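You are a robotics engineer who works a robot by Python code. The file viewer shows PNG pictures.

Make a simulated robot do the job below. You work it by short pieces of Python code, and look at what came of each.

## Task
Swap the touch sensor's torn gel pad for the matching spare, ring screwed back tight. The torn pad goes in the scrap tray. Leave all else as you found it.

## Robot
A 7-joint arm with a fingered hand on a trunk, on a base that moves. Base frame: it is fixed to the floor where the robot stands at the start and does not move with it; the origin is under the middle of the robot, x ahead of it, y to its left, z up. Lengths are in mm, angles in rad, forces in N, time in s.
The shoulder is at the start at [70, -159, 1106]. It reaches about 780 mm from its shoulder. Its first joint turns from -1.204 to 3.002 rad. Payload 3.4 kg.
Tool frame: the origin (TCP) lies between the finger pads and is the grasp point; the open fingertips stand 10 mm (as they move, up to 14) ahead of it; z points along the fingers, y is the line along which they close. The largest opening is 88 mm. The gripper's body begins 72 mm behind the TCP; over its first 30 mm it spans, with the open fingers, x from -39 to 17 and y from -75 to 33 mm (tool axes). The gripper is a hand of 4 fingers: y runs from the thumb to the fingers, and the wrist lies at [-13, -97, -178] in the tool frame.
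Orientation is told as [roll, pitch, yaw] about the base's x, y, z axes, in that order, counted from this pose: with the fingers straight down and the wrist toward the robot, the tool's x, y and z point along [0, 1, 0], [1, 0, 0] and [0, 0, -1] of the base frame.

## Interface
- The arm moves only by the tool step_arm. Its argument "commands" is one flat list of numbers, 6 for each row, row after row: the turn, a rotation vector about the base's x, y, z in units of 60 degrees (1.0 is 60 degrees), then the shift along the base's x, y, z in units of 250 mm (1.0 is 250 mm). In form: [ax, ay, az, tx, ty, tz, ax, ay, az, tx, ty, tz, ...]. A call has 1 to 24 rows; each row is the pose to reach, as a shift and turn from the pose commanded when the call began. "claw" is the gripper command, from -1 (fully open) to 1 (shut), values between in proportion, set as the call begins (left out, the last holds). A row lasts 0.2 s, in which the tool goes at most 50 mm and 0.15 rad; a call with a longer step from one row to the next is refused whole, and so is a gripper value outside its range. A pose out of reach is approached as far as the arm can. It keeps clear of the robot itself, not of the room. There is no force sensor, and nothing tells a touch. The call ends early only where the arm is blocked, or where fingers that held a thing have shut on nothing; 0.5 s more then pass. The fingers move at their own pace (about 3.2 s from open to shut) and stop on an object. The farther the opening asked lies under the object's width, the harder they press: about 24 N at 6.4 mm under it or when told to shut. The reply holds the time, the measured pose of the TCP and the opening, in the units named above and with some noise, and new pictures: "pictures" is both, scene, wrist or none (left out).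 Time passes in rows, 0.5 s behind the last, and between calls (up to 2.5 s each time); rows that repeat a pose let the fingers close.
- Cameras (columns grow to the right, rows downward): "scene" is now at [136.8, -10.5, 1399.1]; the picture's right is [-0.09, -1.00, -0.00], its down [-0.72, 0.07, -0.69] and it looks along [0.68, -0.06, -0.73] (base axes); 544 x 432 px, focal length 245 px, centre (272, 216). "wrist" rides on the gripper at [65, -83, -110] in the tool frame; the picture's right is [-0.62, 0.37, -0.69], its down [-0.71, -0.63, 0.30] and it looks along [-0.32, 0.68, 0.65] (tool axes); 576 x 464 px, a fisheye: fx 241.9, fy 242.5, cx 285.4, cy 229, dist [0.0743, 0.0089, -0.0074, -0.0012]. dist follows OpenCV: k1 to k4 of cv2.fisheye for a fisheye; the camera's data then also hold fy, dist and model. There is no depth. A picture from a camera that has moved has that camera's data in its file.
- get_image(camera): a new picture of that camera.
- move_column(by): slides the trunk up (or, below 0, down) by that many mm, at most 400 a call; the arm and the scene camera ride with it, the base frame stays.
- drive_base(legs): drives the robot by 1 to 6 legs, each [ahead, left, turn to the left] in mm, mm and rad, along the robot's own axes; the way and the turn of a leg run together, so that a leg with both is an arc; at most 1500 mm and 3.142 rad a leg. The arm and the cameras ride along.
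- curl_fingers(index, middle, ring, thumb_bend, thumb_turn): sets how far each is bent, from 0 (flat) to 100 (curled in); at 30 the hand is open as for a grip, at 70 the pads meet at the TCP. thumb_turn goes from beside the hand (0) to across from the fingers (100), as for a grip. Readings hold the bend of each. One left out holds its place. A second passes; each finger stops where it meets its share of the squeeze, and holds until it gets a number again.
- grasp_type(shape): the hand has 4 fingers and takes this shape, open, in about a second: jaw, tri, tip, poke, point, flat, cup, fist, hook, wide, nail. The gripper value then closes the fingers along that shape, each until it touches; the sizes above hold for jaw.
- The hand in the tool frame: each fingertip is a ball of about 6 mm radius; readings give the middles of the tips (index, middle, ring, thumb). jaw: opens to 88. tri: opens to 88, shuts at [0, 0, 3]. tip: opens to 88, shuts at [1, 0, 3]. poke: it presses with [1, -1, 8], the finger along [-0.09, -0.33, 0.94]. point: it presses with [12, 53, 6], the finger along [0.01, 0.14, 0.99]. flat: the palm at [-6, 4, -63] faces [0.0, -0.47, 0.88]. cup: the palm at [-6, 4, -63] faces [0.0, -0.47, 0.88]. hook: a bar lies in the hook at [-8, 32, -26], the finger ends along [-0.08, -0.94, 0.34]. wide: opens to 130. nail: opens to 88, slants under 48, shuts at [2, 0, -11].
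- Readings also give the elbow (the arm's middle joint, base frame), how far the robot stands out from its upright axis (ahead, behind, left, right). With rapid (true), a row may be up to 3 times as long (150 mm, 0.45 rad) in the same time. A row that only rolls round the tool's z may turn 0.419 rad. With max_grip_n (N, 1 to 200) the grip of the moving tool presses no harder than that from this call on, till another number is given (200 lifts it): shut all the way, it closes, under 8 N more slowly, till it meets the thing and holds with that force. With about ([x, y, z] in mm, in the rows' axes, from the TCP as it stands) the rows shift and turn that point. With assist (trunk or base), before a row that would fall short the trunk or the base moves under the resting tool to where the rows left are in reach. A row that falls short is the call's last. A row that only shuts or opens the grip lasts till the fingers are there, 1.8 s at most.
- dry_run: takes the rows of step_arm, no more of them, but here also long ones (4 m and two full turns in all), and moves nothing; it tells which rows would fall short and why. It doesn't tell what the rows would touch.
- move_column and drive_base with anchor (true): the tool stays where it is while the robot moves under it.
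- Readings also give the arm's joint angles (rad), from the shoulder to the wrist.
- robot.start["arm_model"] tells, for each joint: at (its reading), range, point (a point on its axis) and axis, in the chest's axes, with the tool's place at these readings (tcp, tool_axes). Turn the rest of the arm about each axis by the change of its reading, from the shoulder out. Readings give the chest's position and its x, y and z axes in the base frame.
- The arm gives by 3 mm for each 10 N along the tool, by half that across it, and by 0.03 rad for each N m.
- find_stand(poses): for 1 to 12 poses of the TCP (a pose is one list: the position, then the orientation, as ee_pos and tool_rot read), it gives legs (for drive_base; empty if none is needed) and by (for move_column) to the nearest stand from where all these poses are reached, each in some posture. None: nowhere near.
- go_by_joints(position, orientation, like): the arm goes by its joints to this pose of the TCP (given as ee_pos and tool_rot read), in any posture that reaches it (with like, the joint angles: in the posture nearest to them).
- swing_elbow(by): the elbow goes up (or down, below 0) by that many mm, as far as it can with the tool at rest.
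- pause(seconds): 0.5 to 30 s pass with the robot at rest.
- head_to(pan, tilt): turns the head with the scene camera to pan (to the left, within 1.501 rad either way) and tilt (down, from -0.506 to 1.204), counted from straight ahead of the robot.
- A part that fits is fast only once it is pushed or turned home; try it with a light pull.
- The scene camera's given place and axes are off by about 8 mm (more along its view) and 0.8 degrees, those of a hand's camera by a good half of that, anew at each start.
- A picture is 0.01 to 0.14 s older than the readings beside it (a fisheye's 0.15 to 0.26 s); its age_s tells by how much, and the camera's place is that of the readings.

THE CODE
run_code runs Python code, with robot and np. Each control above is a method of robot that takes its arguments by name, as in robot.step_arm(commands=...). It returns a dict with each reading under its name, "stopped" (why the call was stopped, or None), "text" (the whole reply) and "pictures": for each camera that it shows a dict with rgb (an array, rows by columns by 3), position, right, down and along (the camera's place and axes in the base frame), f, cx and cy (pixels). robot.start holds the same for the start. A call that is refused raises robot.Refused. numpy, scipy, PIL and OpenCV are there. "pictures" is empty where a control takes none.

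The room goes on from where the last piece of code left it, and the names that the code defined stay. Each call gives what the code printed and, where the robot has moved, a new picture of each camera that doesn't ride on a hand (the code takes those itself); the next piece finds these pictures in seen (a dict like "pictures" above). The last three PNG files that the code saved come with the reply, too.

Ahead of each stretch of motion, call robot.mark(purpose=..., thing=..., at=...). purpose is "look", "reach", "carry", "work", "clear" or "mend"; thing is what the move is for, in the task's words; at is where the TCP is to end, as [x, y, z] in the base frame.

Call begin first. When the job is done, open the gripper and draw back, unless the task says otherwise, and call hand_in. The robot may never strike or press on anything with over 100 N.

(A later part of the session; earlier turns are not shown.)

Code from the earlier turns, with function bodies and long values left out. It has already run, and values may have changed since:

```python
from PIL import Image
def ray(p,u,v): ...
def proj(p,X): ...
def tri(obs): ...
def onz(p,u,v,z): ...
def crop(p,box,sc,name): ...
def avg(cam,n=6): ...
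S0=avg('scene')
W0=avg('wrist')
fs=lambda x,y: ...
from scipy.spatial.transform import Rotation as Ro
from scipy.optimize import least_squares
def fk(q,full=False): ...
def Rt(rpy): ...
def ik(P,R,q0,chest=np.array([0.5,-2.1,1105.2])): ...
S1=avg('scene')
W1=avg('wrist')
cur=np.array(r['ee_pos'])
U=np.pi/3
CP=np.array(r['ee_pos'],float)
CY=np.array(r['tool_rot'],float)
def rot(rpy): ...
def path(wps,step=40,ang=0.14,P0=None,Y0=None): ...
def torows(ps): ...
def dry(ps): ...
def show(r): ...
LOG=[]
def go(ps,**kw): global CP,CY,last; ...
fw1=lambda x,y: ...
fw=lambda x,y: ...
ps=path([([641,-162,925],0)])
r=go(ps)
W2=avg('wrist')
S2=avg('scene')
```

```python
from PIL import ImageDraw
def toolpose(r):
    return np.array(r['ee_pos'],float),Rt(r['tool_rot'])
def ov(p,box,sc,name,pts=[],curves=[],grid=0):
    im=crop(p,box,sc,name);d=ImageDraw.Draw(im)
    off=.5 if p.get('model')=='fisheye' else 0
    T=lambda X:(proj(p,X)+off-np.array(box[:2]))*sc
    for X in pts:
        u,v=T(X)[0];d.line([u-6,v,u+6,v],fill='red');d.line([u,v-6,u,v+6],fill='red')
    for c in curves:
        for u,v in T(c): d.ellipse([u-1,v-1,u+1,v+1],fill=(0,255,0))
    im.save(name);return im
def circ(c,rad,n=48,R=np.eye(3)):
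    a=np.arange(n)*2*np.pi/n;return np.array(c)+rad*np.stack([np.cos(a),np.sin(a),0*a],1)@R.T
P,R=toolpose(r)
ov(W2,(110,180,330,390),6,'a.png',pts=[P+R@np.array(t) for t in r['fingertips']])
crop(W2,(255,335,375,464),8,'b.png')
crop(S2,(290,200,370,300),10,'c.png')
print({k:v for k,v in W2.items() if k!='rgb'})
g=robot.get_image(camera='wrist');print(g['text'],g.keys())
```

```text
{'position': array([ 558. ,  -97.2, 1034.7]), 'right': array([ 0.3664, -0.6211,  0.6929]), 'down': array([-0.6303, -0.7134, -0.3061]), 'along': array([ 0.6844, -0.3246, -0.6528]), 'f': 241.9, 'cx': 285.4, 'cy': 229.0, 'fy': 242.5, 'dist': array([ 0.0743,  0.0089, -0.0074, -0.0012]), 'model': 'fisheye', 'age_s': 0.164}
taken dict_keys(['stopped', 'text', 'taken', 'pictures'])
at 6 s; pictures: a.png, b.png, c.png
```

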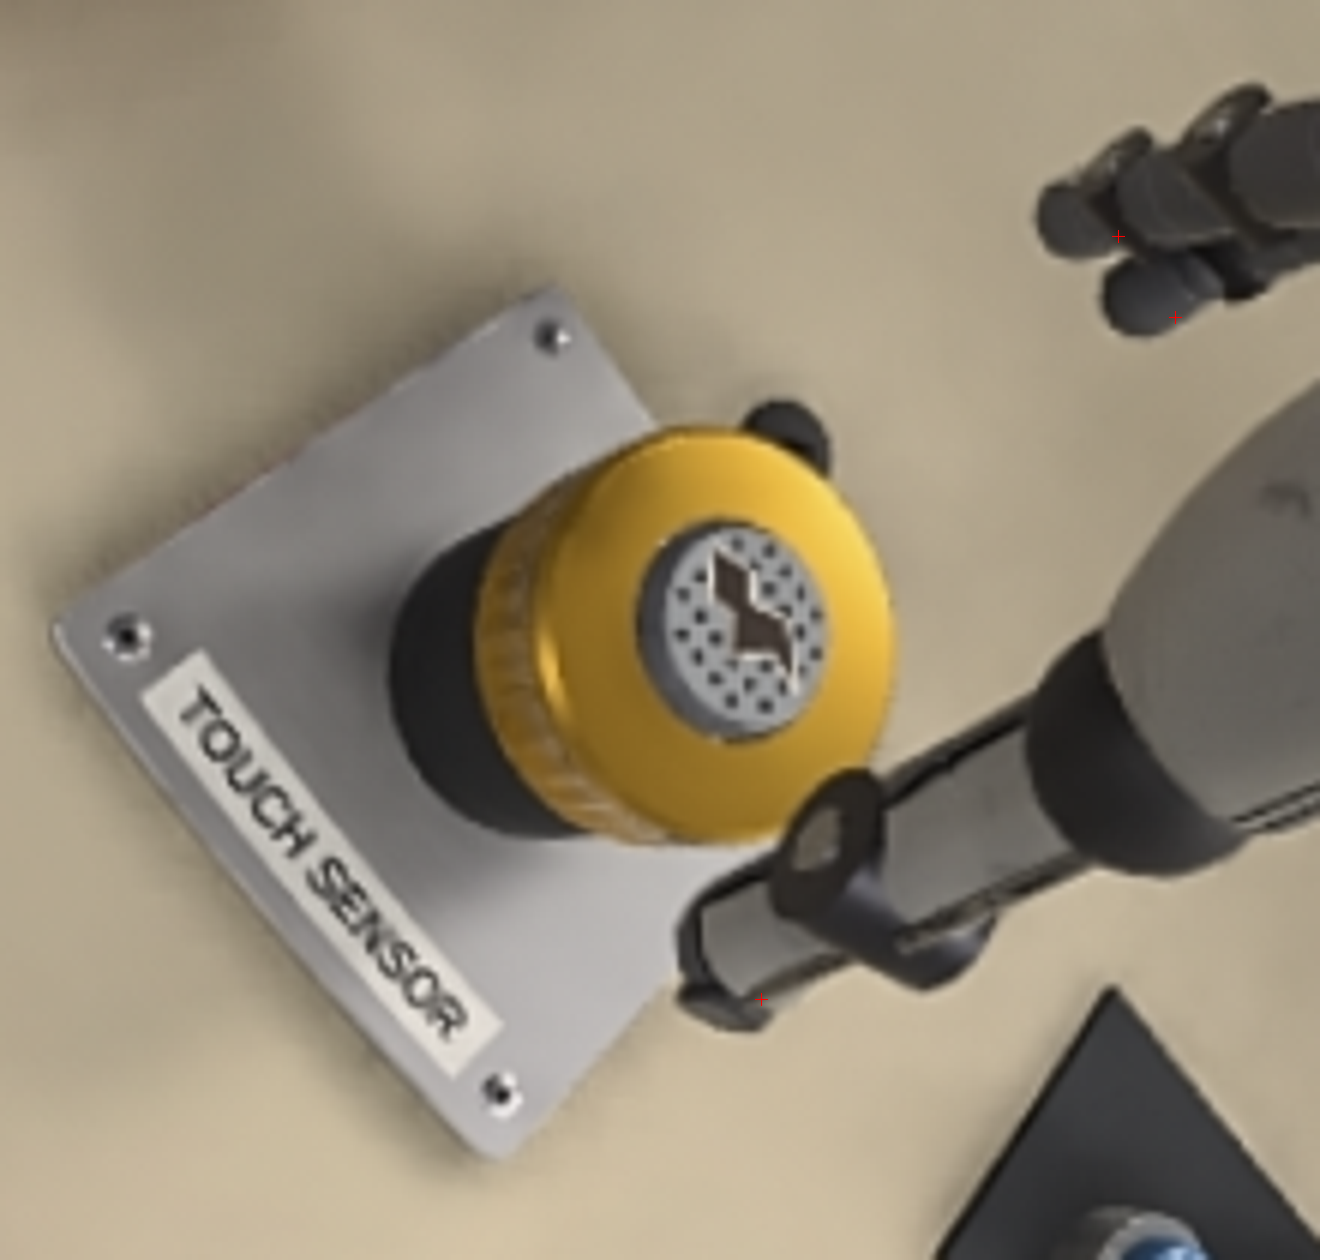

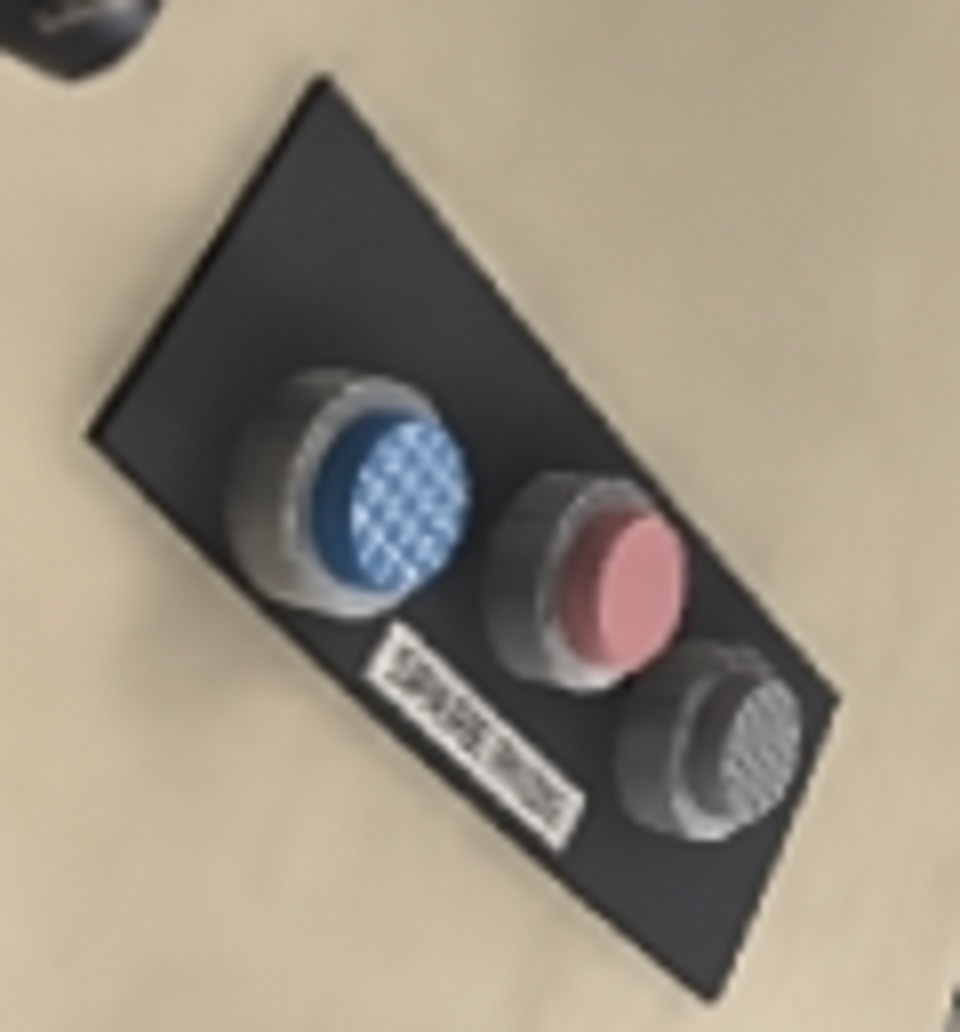

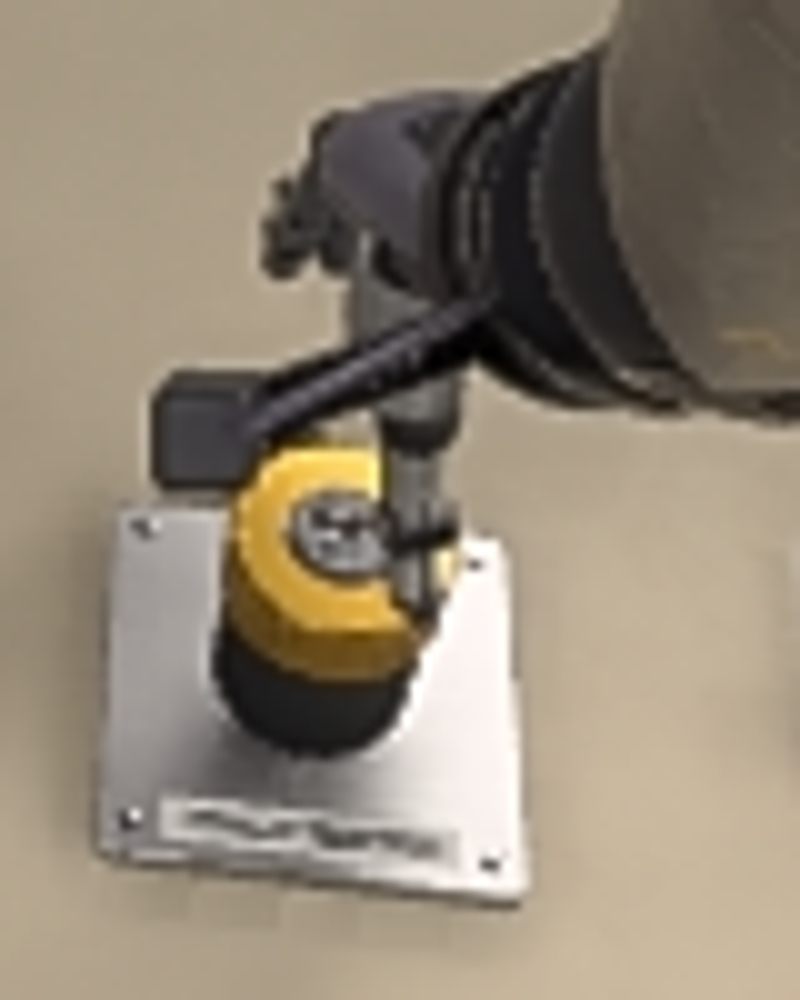

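```python
CAMt=None
def camR(p): 
    M=np.stack([p['right'],p['down'],p['along']],1);u,s,vt=np.linalg.svd(M);return u@vt
# nominal camera in the tool frame
Pt,Rr=toolpose(robot.start)
Rct=Rr.T@camR(W0); Pct=np.array([65,-83,-110.])
print(Rct.T.round(4),Rr.T@(W0['position']-Pt), R.T@(W2['position']-P),(R.T@camR(W2)).T.round(4))
def cor(p,x):
    q=dict(p);M=camR(p);q['position']=p['position']+M@x[:3];M=M@Ro.from_rotvec(x[3:6]).as_matrix()
    q['right'],q['down'],q['along']=M.T;return q
WT=dict(W0);WT['position']=Pct;WT['right'],WT['down'],WT['along']=Rct.T
V=dict(W0=W0,W1=W1,W2=W2,S0=S0,S1=S1,S2=S2)
OBS=[]
def add(v,org,sc,d):
    off=.5 if v[0]=='W' else 0
    for n,(x,y) in d.items(): OBS.append((v,n,org[0]+x/sc-off,org[1]+y/sc-off))
add('W0',(100,0),6,dict(pad=(414,190),grey=(850,990),pink=(765,848),mFL=(645,629),mNL=(481,654),mNR=(833,1219),mFR=(966,1133),NL=(158,256),NR=(260,440),FR=(485,427)))
add('W1',(40,20),5,dict(pad=(299,113),grey=(760,965),pink=(675,805),mFL=(574,550),mNL=(379,606),mNR=(750,1207),mFR=(910,1086),NL=(80,205),NR=(154,397),FR=(412,348)))
add('W2',(110,180),6,dict(pad=(746,628),NL=(128,636),NR=(499,1093),FL=(551,336)))
add('W2',(255,335),8,dict(grey=(762,750),pink=(641,592),mFL=(327,70),mNL=(90,437),mNR=(712,1005),mFR=(843,698)))
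add('S0',(280,190),10,dict(pad=(318,192),grey=(1300,335),pink=(1103,310),mFL=(730,252),mNL=(752,428),mNR=(1503,498),mFR=(1435,312),NL=(135,455),NR=(447,484),FR=(441,259),FL=(155,234)))
add('S1',(180,210),5,dict(pad=(720,213),grey=(1290,288),pink=(1175,270),mFL=(950,222),mNL=(970,338),mNR=(1412,388),mFR=(1362,264),NL=(614,359),NR=(794,382),FR=(784,230),FL=(620,212)))
add('S2',(290,200),10,dict(pad=(345,530),NL=(130,820),NR=(490,863),FR=(473,564),FL=(144,527)))
TIP=[([6.7,49.5,1.4],110+1072/6-.5,180+220/6-.5),([-7.5,50.3,3.4],110+1140/6-.5,180+297/6-.5)]
FIX=[('S2',P+R@np.array([6.7,49.5,1.4]),290+28.3,200+25.8)]
def BA(verbose=True):
    global XW,XS,PTS,DV
    names=sorted({o[1] for o in OBS});vs=sorted({o[0] for o in OBS})
    X0=[tri([(V[v],a,b) for v,m,a,b in OBS if m==n])[0] for n in names]
    def un(x): return x[:6],x[6:12],dict(zip(vs,x[12:12+6*len(vs)].reshape(-1,6))),dict(zip(names,x[12+6*len(vs):].reshape(-1,3)))
    def f(x):
        xw,xs,dv,X=un(x)
        C={v:cor(cor(V[v],xw if v[0]=='W' else xs),dv[v]) for v in vs}
        res=[(proj(C[v],X[n])[0]-[a,b])/0.4 for v,n,a,b in OBS]
        res+=[(proj(cor(WT,xw),t)[0]-[a,b])/1.0 for t,a,b in TIP]
        res+=[(proj(C[v],t)[0]-[a,b])/1.0 for v,t,a,b in FIX]
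        res+=[xw[:3]/4,xw[3:]/.008,xs[:3]/8,xs[3:]/.014]
        res+=[np.r_[dv[v][:3]/.5,dv[v][3:]/.0015] for v in vs]
        for g in(('NL','NR','FL','FR'),('mNL','mNR','mFL','mFR')):
            z=np.array([X[k][2] for k in g]);res.append((z-z.mean())/.3)
        return np.concatenate(res)
    s=least_squares(f,np.r_[np.zeros(12+6*len(vs)),np.ravel(X0)],x_scale='jac',loss='soft_l1',f_scale=2)
    XW,XS,DV,PTS=un(s.x);sd=np.sqrt(np.diag(np.linalg.inv(s.jac.T@s.jac)));sw,ss,_,sp=un(sd)
    if verbose:
        print('W',XW.round(4),sw.round(4));print('S',XS.round(4))
        for n in names:print(n,PTS[n].round(1),sp[n].round(1))
        k=2*len(OBS);print('rms',np.sqrt(np.mean(s.fun[:k]**2))*.4,'tips',s.fun[k:k+2*len(TIP)+2*len(FIX)].round(1))
np.set_printoptions(suppress=True)
BA()
cw=lambda p:cor(p,XW);cs=lambda p:cor(p,XS)
c=PTS['pad']
def ball(p,X,rad=6):
    d=np.array(X)-p['position'];d/=np.linalg.norm(d);a=np.cross(d,[0.1,0.2,1]);a/=np.linalg.norm(a);return circ(X,rad,20,np.stack([a,np.cross(d,a),d],1))
ov(cw(W2),(110,180,330,390),6,'a.png',curves=[ball(W2,P+R@np.array(t)) for t in r['fingertips']]+[circ(c,14),circ(c-[0,0,5],29),circ(c-[0,0,27],29)])
```

```text
[[-0.6202  0.3673 -0.6932]
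 [-0.7139 -0.6306  0.3045]
 [-0.3253  0.6837  0.6533]] [  63.1  -81.4 -109.1] [  64.73547031  -82.32963551 -109.2       ] [[-0.6203  0.3676 -0.6929]
 [-0.7147 -0.6289  0.3061]
 [-0.3232  0.6851  0.6528]]
W [ 4.4856  1.457  -2.8719 -0.0026  0.0012  0.0087] [0.9229 0.8051 3.8915 0.0032 0.0037 0.0021]
S [ 0.0097  1.392  16.0077 -0.0037 -0.0106  0.0058]
FL [ 694.1 -131.   806. ] [3.  1.5 2.8]
FR [ 673.2 -220.7  806. ] [3.  1.6 2.8]
NL [ 604.2 -110.8  806.1] [2.9 1.5 2.8]
NR [ 583.5 -200.4  805.9] [2.9 1.5 2.7]
grey [ 600.7 -465.7  823.1] [3.  1.6 2.7]
mFL [ 673.1 -317.2  800.2] [3.  1.6 2.7]
mFR [ 623.5 -530.5  800.4] [3.1 1.7 2.7]
mNL [ 600.7 -301.   800.1] [2.9 1.5 2.7]
mNR [ 551.7 -514.3  800. ] [3.  1.7 2.7]
pad [ 643.1 -167.2  872.9] [2.9 1.5 2.7]
pink [ 617.5 -412.6  822.4] [3.  1.6 2.7]
rms 0.1516811475098171 tips [ 0.9 -0.2 -0.7  0.2  0.1  0.3]
at 6 s; pictures: a.png
```

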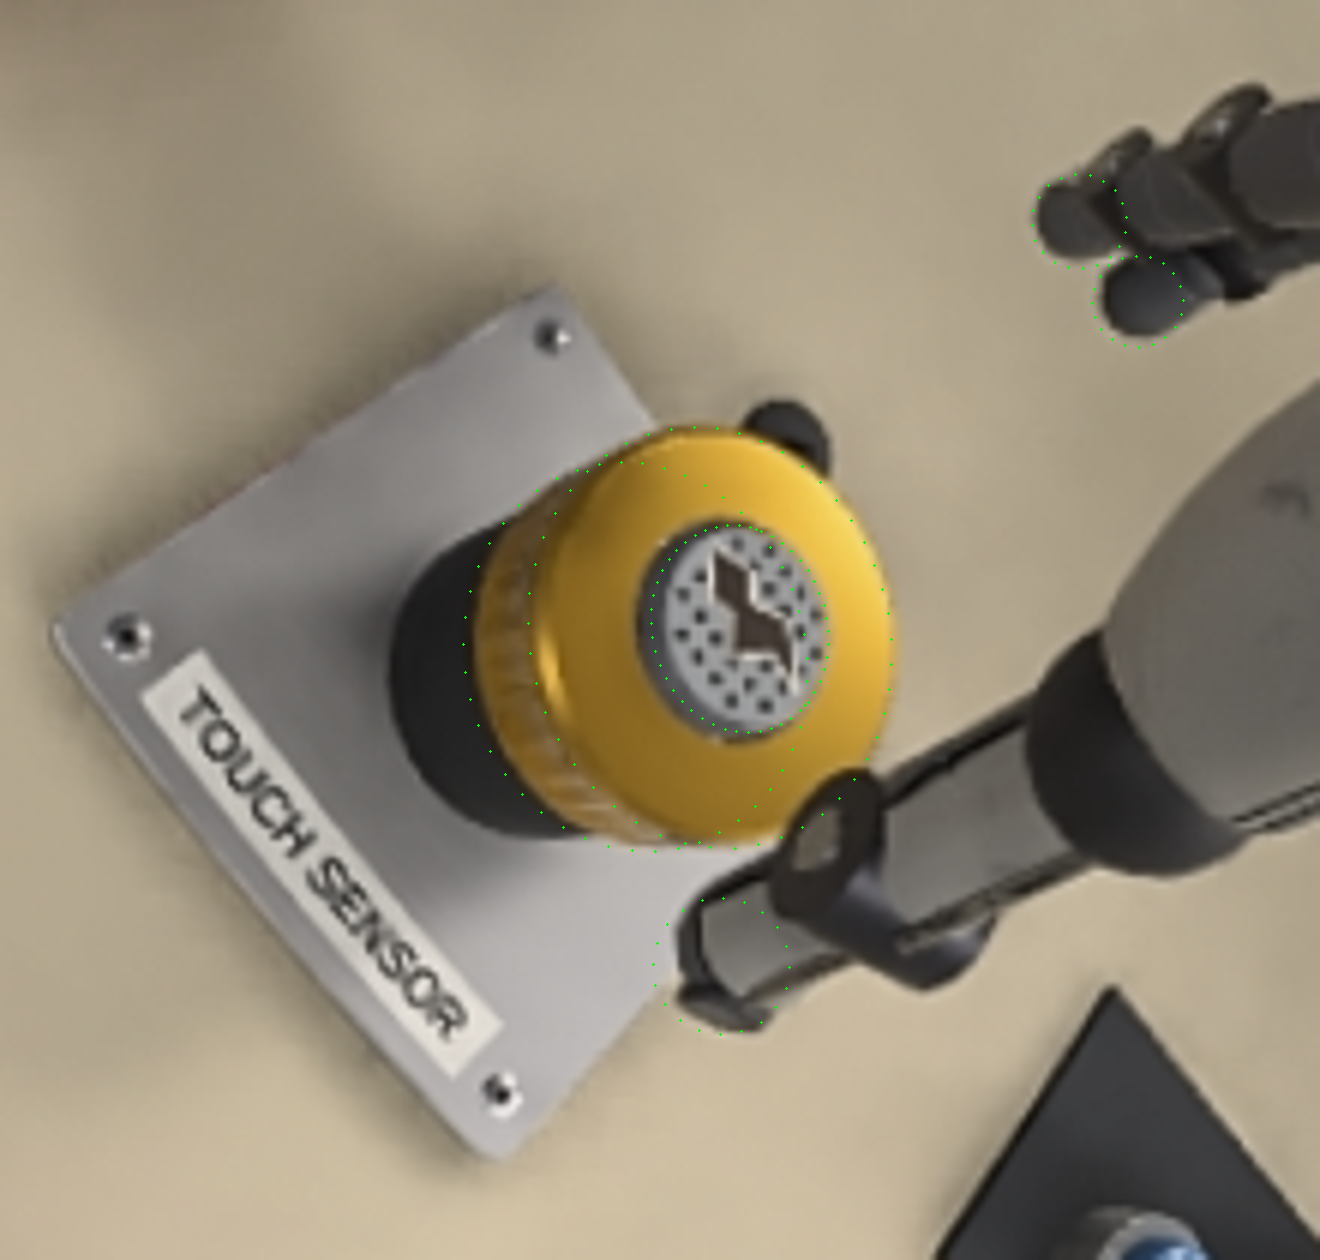

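```python
cl=lambda w:float(np.clip(1-2*w/88,-1,1))
robot.mark(purpose='reach',thing='ring of the touch sensor',at=[643,-167,864])
ps=path([([643,-167,885],0,22),([643,-167,864],0,11)])
print(dry(ps))
r=go(ps,claw=cl(76))
W3=avg('wrist');r3=r
P,R=toolpose(r)
ov(cw(W3),(110,150,350,390),5,'a.png',curves=[ball(W3,P+R@np.array(t)) for t in r['fingertips']]+[circ(c,14),circ(c-[0,0,5],29),circ(c-[0,0,25],29)]+[circ(PTS[k],1.5,12) for k in('NL','NR','FL','FR')])
print(dry(path([(CP,-3.2)],ang=.2)));print(dry(path([(CP,4.2)],ang=.2)))
```

```text
every row is in reach
{'t': 7.5, 'stopped': None, 'ee_pos': [640.8, -166.4, 865.4], 'tool_rot': [0.0, 0.0, 0.0], 'width': 75.3, 'bend': [36.0, 35.0, 95.0, 37.0, 98.0], 'fingertips': [[7.1, 44.1, 3.8], [-7.0, 44.0, 2.6], [-21.1, -6.7, -45.7], [-0.1, -44.0, 3.2]], 'joint angles': [2.436, -0.281, -0.22, 2.138, 2.447, -0.442, -2.269], 'chest position': [156.5, -0.6, 1105.2]}
would fall short: row 2, 3, 4, 5, 6, 7, 8, 9, 10, 11, 12, 13, 14, 15, 16 (row 2: the arm would meet the robot's body; short by 1.0 mm and 0.192 rad; another posture of the arm reaches the last pose; with assist the robot looks for a place from which the rows are in reach)
every row is in reach
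at 7 s; pictures: scene, a.png
```

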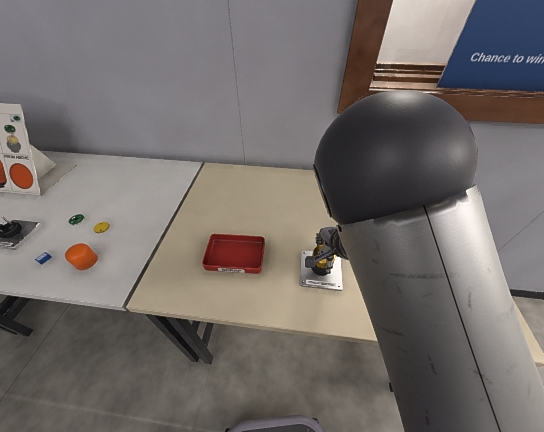

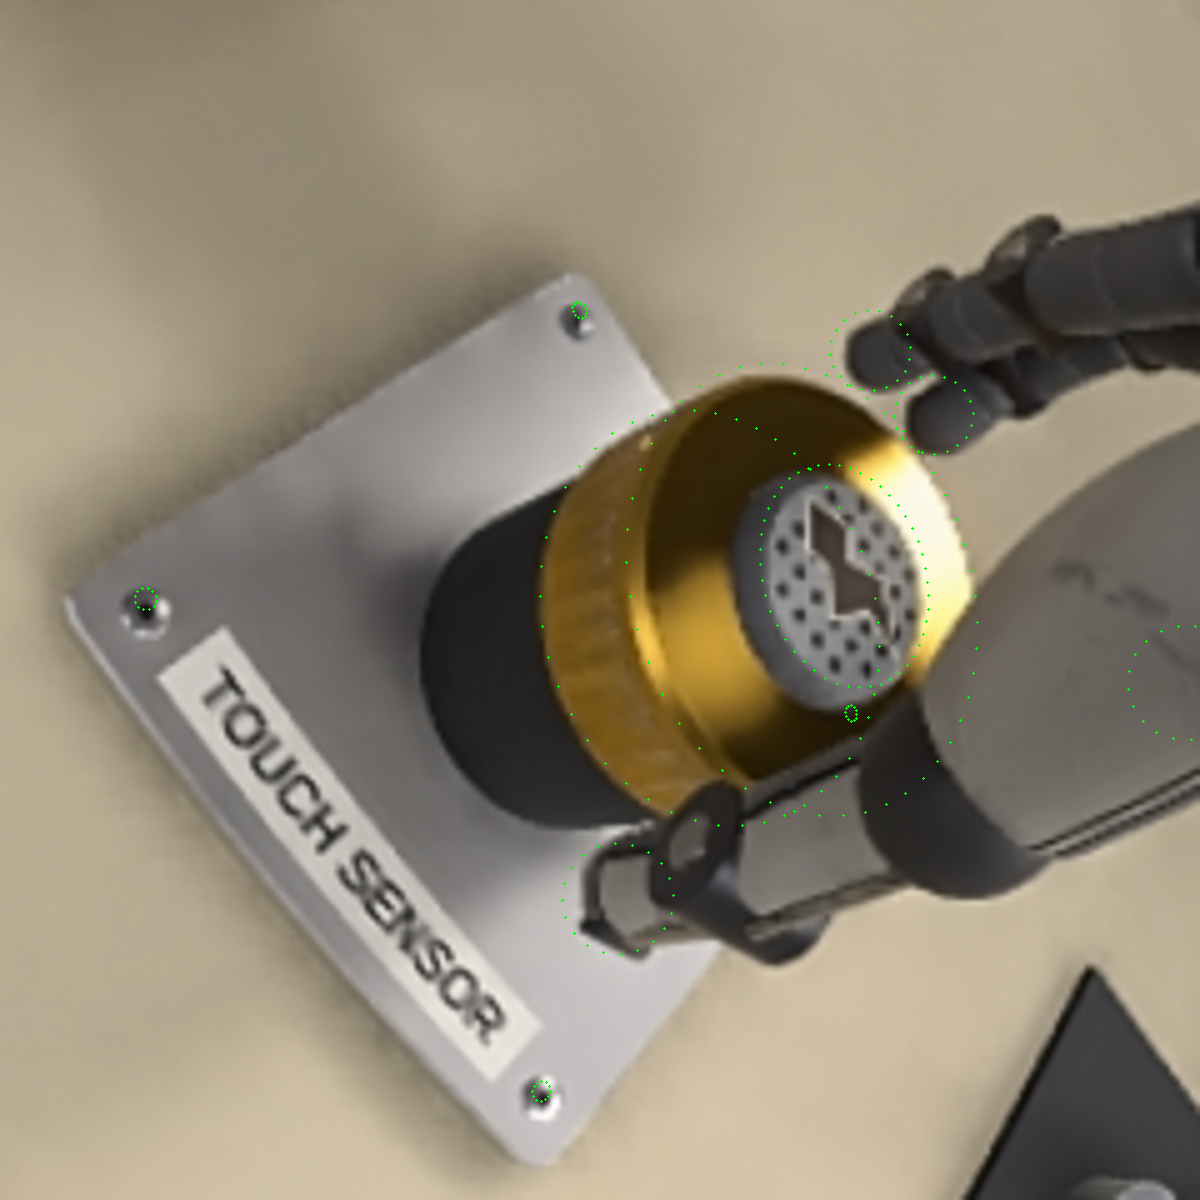

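```python
import inspect
V['W3']=W3
add('W3',(110,150),5,dict(pad=(845,581),NL=(146,609),NR=(541,1097),FL=(577,321)))
TIP+=[([7.1,44.1,3.8],110+880/5-.5,150+355/5-.5),([-7,44,2.6],110+940/5-.5,150+420/5-.5)]
def BA(verbose=True,sp_=0.8):
    global XW,XS,PTS,DV
    names=sorted({o[1] for o in OBS});vs=sorted({o[0] for o in OBS})
    X0=[tri([(V[v],a,b) for v,m,a,b in OBS if m==n])[0] for n in names]
    def un(x): return x[:6],x[6:12],dict(zip(vs,x[12:12+6*len(vs)].reshape(-1,6))),dict(zip(names,x[12+6*len(vs):].reshape(-1,3)))
    def f(x):
        xw,xs,dv,X=un(x)
        C={v:cor(cor(V[v],xw if v[0]=='W' else xs),dv[v]) for v in vs}
        res=[(proj(C[v],X[n])[0]-[a,b])/0.35 for v,n,a,b in OBS]
        res+=[(proj(cor(WT,xw),t)[0]-[a,b])/1.3 for t,a,b in TIP]
        res+=[(proj(C[v],t)[0]-[a,b])/1.0 for v,t,a,b in FIX]
        res+=[xw[:3]/4,xw[3:]/.008,xs[:3]/[8,8,15],xs[3:]/.014]
        res+=[np.r_[dv[v][:3]/sp_,dv[v][3:]/.002] for v in vs]
        for g in(('NL','NR','FL','FR'),('mNL','mNR','mFL','mFR')):
            z=np.array([X[k][2] for k in g]);res.append((z-z.mean())/.3)
        return np.concatenate(res)
    s=least_squares(f,np.r_[np.zeros(12+6*len(vs)),np.ravel(X0)],x_scale='jac',loss='soft_l1',f_scale=2)
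    XW,XS,DV,PTS=un(s.x);sd=np.sqrt(np.diag(np.linalg.inv(s.jac.T@s.jac)));sw,ss,_,sp=un(sd)
    if verbose:
        print('W',XW.round(4),sw.round(4));print('S',XS.round(4))
        for n in names:print(n,PTS[n].round(1),sp[n].round(1))
        k=2*len(OBS);print('rms',np.sqrt(np.mean(s.fun[:k]**2))*.35,'tips',s.fun[k:k+2*len(TIP)+2*len(FIX)].round(1))
        print({v:(camR(V[v])@DV[v][:3]).round(1) for v in vs})
BA()
print([robot.get_image(camera='wrist')['pictures']['wrist']['position'] for i in range(4)])
```

```text
W [ 4.1781  1.4244 -1.357  -0.0032  0.0003  0.008 ] [0.8451 0.7717 3.7016 0.0033 0.0036 0.0025]
S [-0.792   0.8306 19.3844 -0.0063 -0.0084  0.0047]
FL [ 694.1 -131.6  804.3] [2.8 1.5 2.6]
FR [ 673.5 -221.3  804.3] [2.8 1.5 2.6]
NL [ 604.5 -111.5  804.4] [2.7 1.5 2.6]
NR [ 584.  -201.   804.2] [2.7 1.5 2.6]
grey [ 601.3 -466.2  821.5] [2.9 1.6 2.6]
mFL [ 673.5 -317.6  798.5] [2.8 1.5 2.6]
mFR [ 624.1 -531.   798.8] [3.  1.7 2.6]
mNL [ 601.2 -301.5  798.4] [2.8 1.5 2.6]
mNR [ 552.4 -514.9  798.4] [2.9 1.6 2.6]
pad [ 643.8 -167.6  871. ] [2.7 1.4 2.6]
pink [ 618.1 -413.1  820.7] [2.8 1.5 2.6]
rms 0.1470603817623397 tips [ 1.2 -0.3 -0.   0.1 -0.7  0.2 -0.2  0.1  0.1 -0.1]
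{'S0': array([ 0.1, -0.1,  0. ]), 'S1': array([-0.1, -0. , -0.1]), 'S2': array([-0. ,  0.1,  0. ]), 'W0': array([-0. ,  0.2,  0.2]), 'W1': array([ 0.1, -0.5, -0.2]), 'W2': array([-0.3, -0.2, -0.4]), 'W3': array([0.1, 0.4, 0.5])}
[array([ 558.6, -102.8,  974.4]), array([ 558.6, -102.8,  974.4]), array([ 558.6, -102.8,  974.4]), array([ 558.6, -102.8,  974.4])]
at 7 s; pictures: none, as the robot has not moved
```

```python
ps=path([([645,-167.6,859.5],0,5)])
r=go(ps+[ps[-1]]*5,claw=1)
W4=avg('wrist');r4=r
def cfit(r,rad=None):
    T=np.array(r['fingertips'])[[0,1,3]]
    if rad is None: s=least_squares(lambda x:np.hypot(T[:,0]-x[0],T[:,1]-x[1])-x[2],[0,0,30]).x
    P,R=toolpose(r);return s.round(2),(P+R@np.array([s[0],s[1],T[:,2].mean()])).round(1)
print(cfit(r))
c=PTS['pad']
def look(W,r,name='a.png',extra=[],box=(110,150,350,390),sc=5):
    P,R=toolpose(r)
    ov(cw(W),box,sc,name,curves=[ball(W,P+R@np.array(r['fingertips'][i])) for i in(0,1,3)]+extra+[circ(PTS[k],1.5,12) for k in('NL','NR','FL','FR')])
look(W4,r,extra=[circ(c,13),circ(c-[0,0,5],28.5),circ(c-[0,0,25],29)])
```

```text
{'t': 9.2, 'stopped': None, 'ee_pos': [642.1, -168.7, 861.2], 'tool_rot': [0.0, 0.0, -0.002], 'width': 51.0, 'bend': [49.0, 50.0, 97.0, 44.0, 99.0], 'fingertips': [[8.3, 29.3, 2.6], [-8.8, 28.1, 3.7], [-21.5, -6.3, -48.8], [0.5, -35.2, 2.9]], 'joint angles': [2.417, -0.283, -0.225, 2.124, 2.452, -0.445, -2.267], 'chest position': [156.2, -0.5, 1105.2]}
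(array([ 1.95, -2.65, 32.58]), array([ 639.5, -166.7,  858.1]))
at 9 s; pictures: scene, a.png
```

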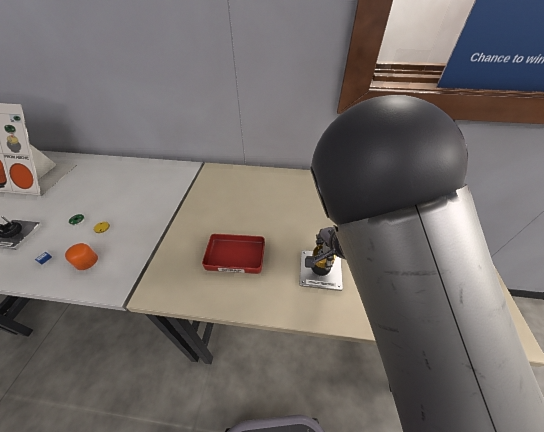

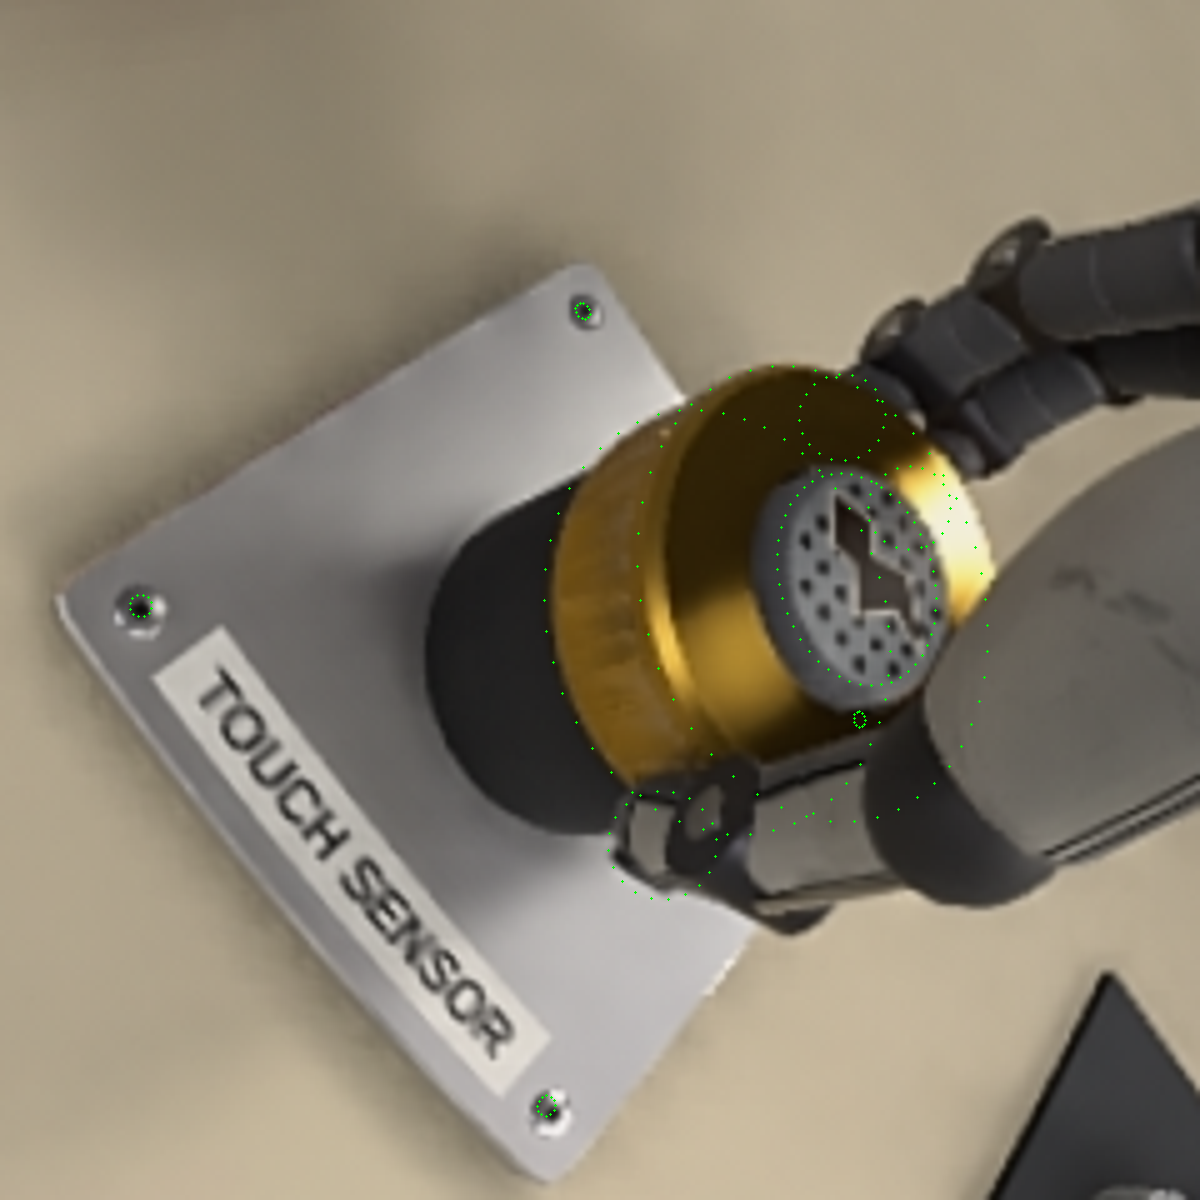

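```python
AXc=np.array([642,-166.0])
def arc(y1,dz=0,ang=0.145,ax=None):
    ax=AXc if ax is None else np.array(ax)
    n=int(np.ceil(abs(y1-CY[2])/ang));o=CP[:2]-ax;out=[]
    for t in np.arange(1,n+1)/n:
        a=(y1-CY[2])*t;M=np.array([[np.cos(a),-np.sin(a)],[np.sin(a),np.cos(a)]])
        out.append((np.r_[ax+M@o,CP[2]+dz*t],np.array([0,0,CY[2]+a])))
    return out
robot.mark(purpose='work',thing='ring of the touch sensor',at=[640,-167,862])
r=go(arc(1.7,0.8));print(cfit(r),CP)
W5=avg('wrist');r5=r;S5=avg('scene')
look(W5,r,extra=[circ(c,13),circ(c-[0,0,5],28.5),circ(c-[0,0,25],29)])
crop(S5,(290,200,370,300),10,'c.png')
```

```text
{'t': 12.3, 'stopped': None, 'ee_pos': [641.3, -162.6, 861.7], 'tool_rot': [0.005, -0.002, 1.7], 'width': 47.6, 'bend': [50.0, 51.0, 100.0, 49.0, 99.0], 'fingertips': [[7.7, 27.1, 2.7], [-7.2, 26.5, 2.7], [-21.5, -3.8, -55.6], [0.2, -36.5, 3.1]], 'joint angles': [2.162, -0.016, -0.326, 1.497, 0.969, -1.211, -2.515], 'chest position': [155.2, 0.6, 1104.7]}
(array([ 1.51, -4.41, 32.11]), array([ 640.4, -167.2,  858.9])) [ 643.20013021 -162.81885438  860.3       ]
at 12 s; pictures: scene, a.png, c.png
```

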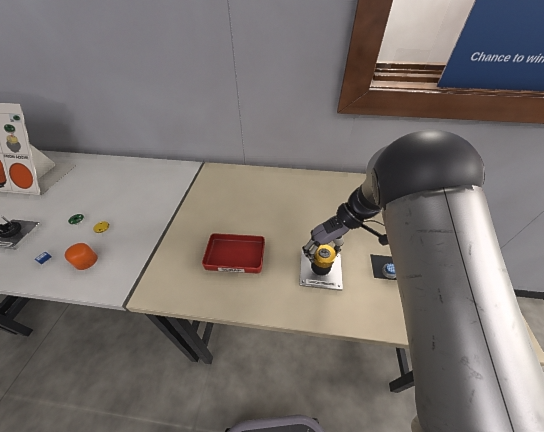

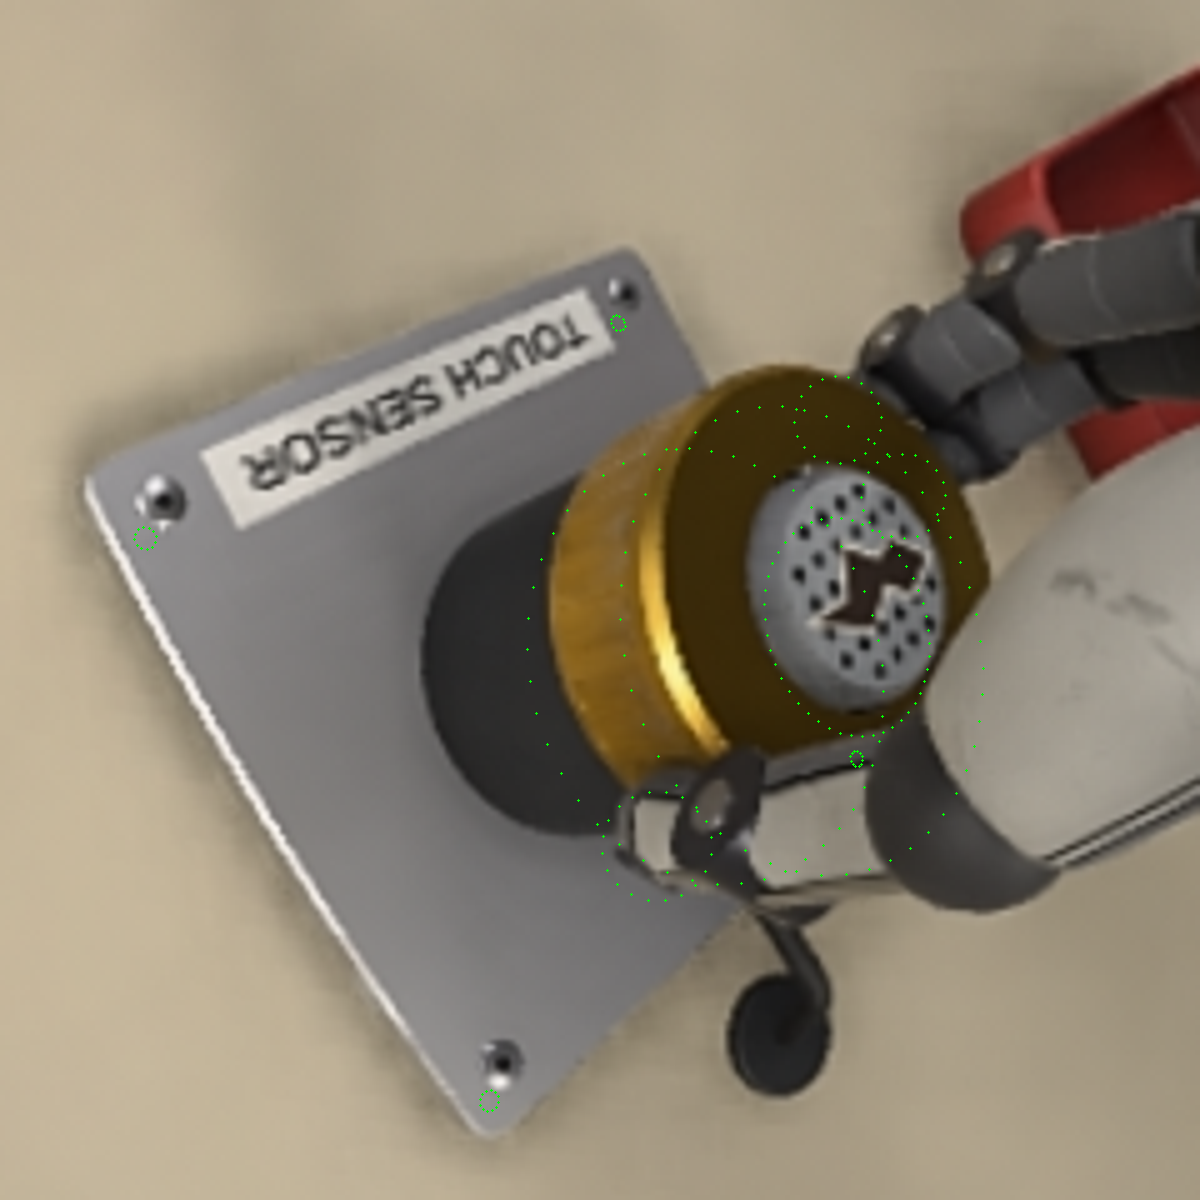

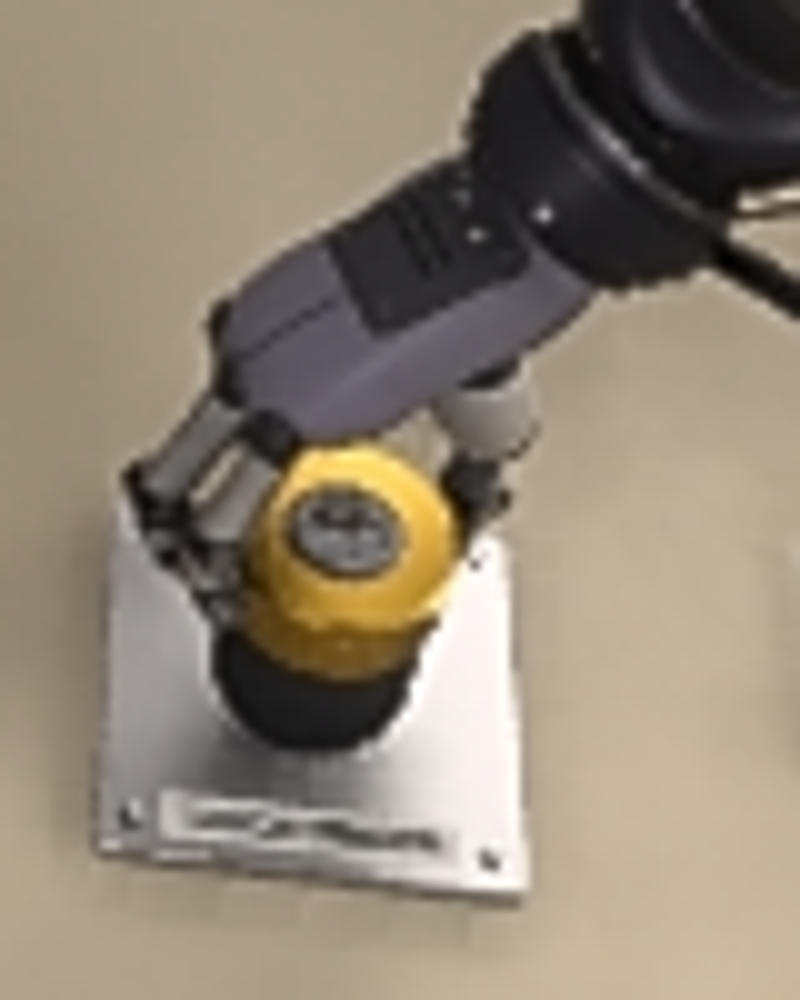

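```python
V['W4']=W4;V['W5']=W5
add('W4',(110,150),5,dict(pad=(868,579),NL=(141,609),NR=(549,1111),FL=(586,311)))
add('W5',(110,150),5,dict(pad=(865,579),NL=(625,293),NR=(163,500),FR=(502,1063)))
BA()
c=PTS['pad']
a=crop(W4,(210,215,315,320),8,'x.png');b=crop(W5,(210,215,315,320),8,'x.png')
im=Image.new('RGB',(1680,840));im.paste(a,(0,0));im.paste(b,(840,0));im.save('a.png')
a=crop(S1,(305,235,342,280),18,'x.png');b=crop(S5,(305,235,342,280),18,'x.png')
im=Image.new('RGB',(a.width*2,a.height));im.paste(a,(0,0));im.paste(b,(a.width,0));im.save('x.png')
```

```text
W [ 3.8771  1.6838 -5.8158 -0.0024  0.0011  0.0076] [0.7446 0.6257 1.051  0.0026 0.0029 0.0023]
S [-1.3785  1.3124 15.1275 -0.0062 -0.0091  0.004 ]
FL [ 690.5 -130.2  807.8] [0.9 0.6 1.1]
FR [ 670.2 -219.7  807.8] [0.8 0.6 1.1]
NL [ 600.9 -110.2  808. ] [0.7 0.6 1.1]
NR [ 580.6 -199.5  807.7] [0.7 0.6 1.1]
grey [ 598.2 -464.5  825. ] [1.2 0.8 1.3]
mFL [ 670.1 -316.   802. ] [1.  0.7 1.2]
mFR [ 620.9 -529.1  802.3] [1.3 1.  1.2]
mNL [ 597.9 -299.9  801.9] [0.9 0.7 1.2]
mNR [ 549.3 -513.1  801.9] [1.2 0.9 1.2]
pad [ 640.3 -166.1  874.5] [0.7 0.6 1. ]
pink [ 614.9 -411.3  824.2] [1.1 0.8 1.2]
rms 0.15326340295900667 tips [ 1.3 -0.2 -0.1 -0.  -0.5  0.2 -0.3 -0.1  0.2 -0.3]
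{'S0': array([ 0.2, -0.1,  0. ]), 'S1': array([-0.1,  0. , -0.1]), 'S2': array([-0. ,  0.1,  0. ]), 'W0': array([0. , 0.3, 0.3]), 'W1': array([ 0.2, -0.4,  0. ]), 'W2': array([-0.4, -0.3, -0.1]), 'W3': array([-0.1,  0.3,  1. ]), 'W4': array([ 0.2,  0.1, -0.6]), 'W5': array([ 0.1, -0.1, -0.4])}
at 12 s; pictures: a.png, x.png
```

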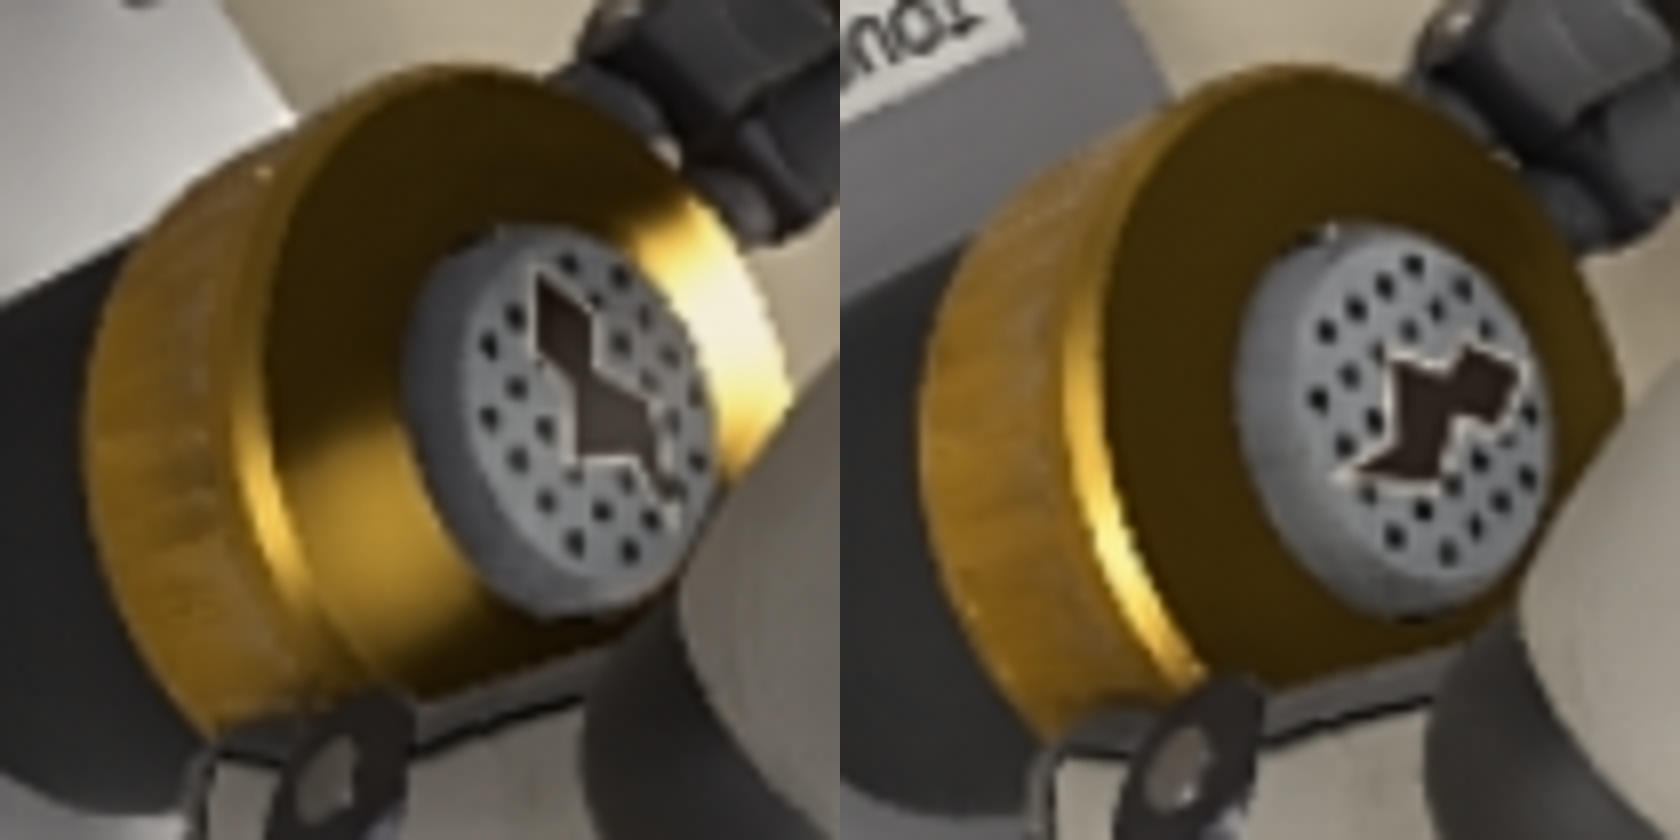

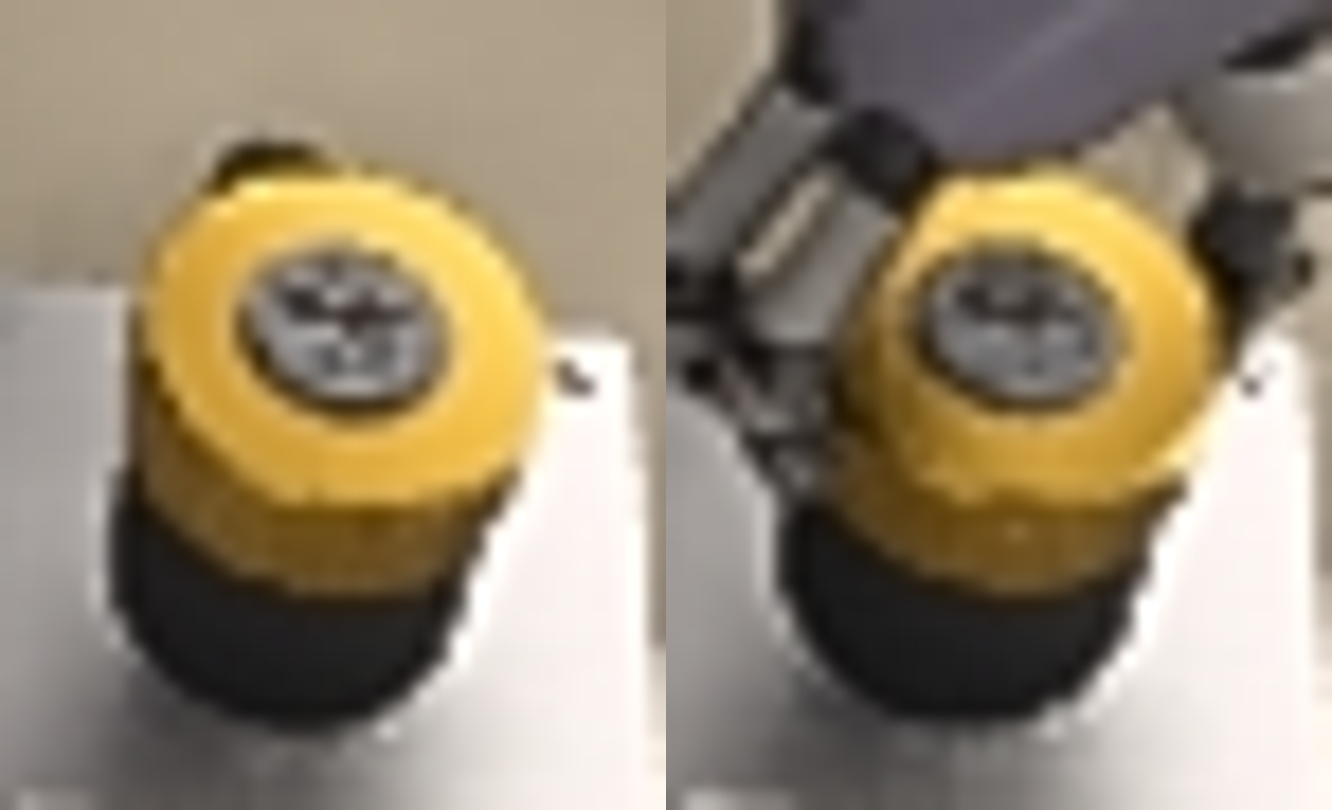

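```python
from scipy.ndimage import map_coordinates,gaussian_filter,gaussian_filter1d
def cv_(n): return cor(cor(V[n],XW if n[0]=='W' else XS),DV[n])
def samp(p,X):
    uv=proj(p,X.reshape(-1,3))-(0 if p.get('model')=='fisheye' else .5)
    return np.stack([map_coordinates(p['rgb'][...,k].astype(float),[uv[:,1],uv[:,0]],order=3) for k in range(3)],1).reshape(X.shape)
def unwrap(p,yaw,rad=28,z0=872,z1=842):
    a=np.radians(np.arange(70,215,0.125))+yaw;z=np.arange(z0,z1,-0.125)
    A,Z=np.meshgrid(a,z);return samp(p,np.stack([c[0]+rad*np.cos(A),c[1]+rad*np.sin(A),Z],-1))
us=[unwrap(cv_('W3'),0),unwrap(cv_('W4'),0),unwrap(cv_('W5'),1.7)]
hp=[128+8*(u-gaussian_filter(u,(0,40,0)))[...,[0,0,0]] for u in us]
Image.fromarray(np.clip(np.vstack(us+hp),0,255).astype(np.uint8)).save('a.png')
print(LOG[-1][1]['text'])
```

```text
t: 12.3
ee_pos: [641.3, -162.6, 861.7]
tool_rot: [0.005, -0.002, 1.7]
width: 47.6
shape: tri
bend: [50.0, 51.0, 100.0, 49.0, 99.0]
fingertips: [[7.7, 27.1, 2.7], [-7.2, 26.5, 2.7], [-21.5, -3.8, -55.6], [0.2, -36.5, 3.1]]
joint angles: [2.162, -0.016, -0.326, 1.497, 0.969, -1.211, -2.515]
elbow: [470.6, -165.6, 1238.4]
joints allow a turn about the tool's z of: [1.745, -1.92]
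trunk travel left (down, up): [-728.0, 112.0]
robot x, y, heading: [155.1, -1.4, 0.0]
stands out: [566.0, 240.0, 223.0, 317.0]
chest position: [155.2, 0.6, 1104.7]
chest axes: [[1.0, -0.001, -0.0005], [0.001, 1.0, 0.0009], [0.0005, -0.0009, 1.0]]
head pan, tilt: [-0.093, 0.813]
at 12 s; pictures: a.png
```

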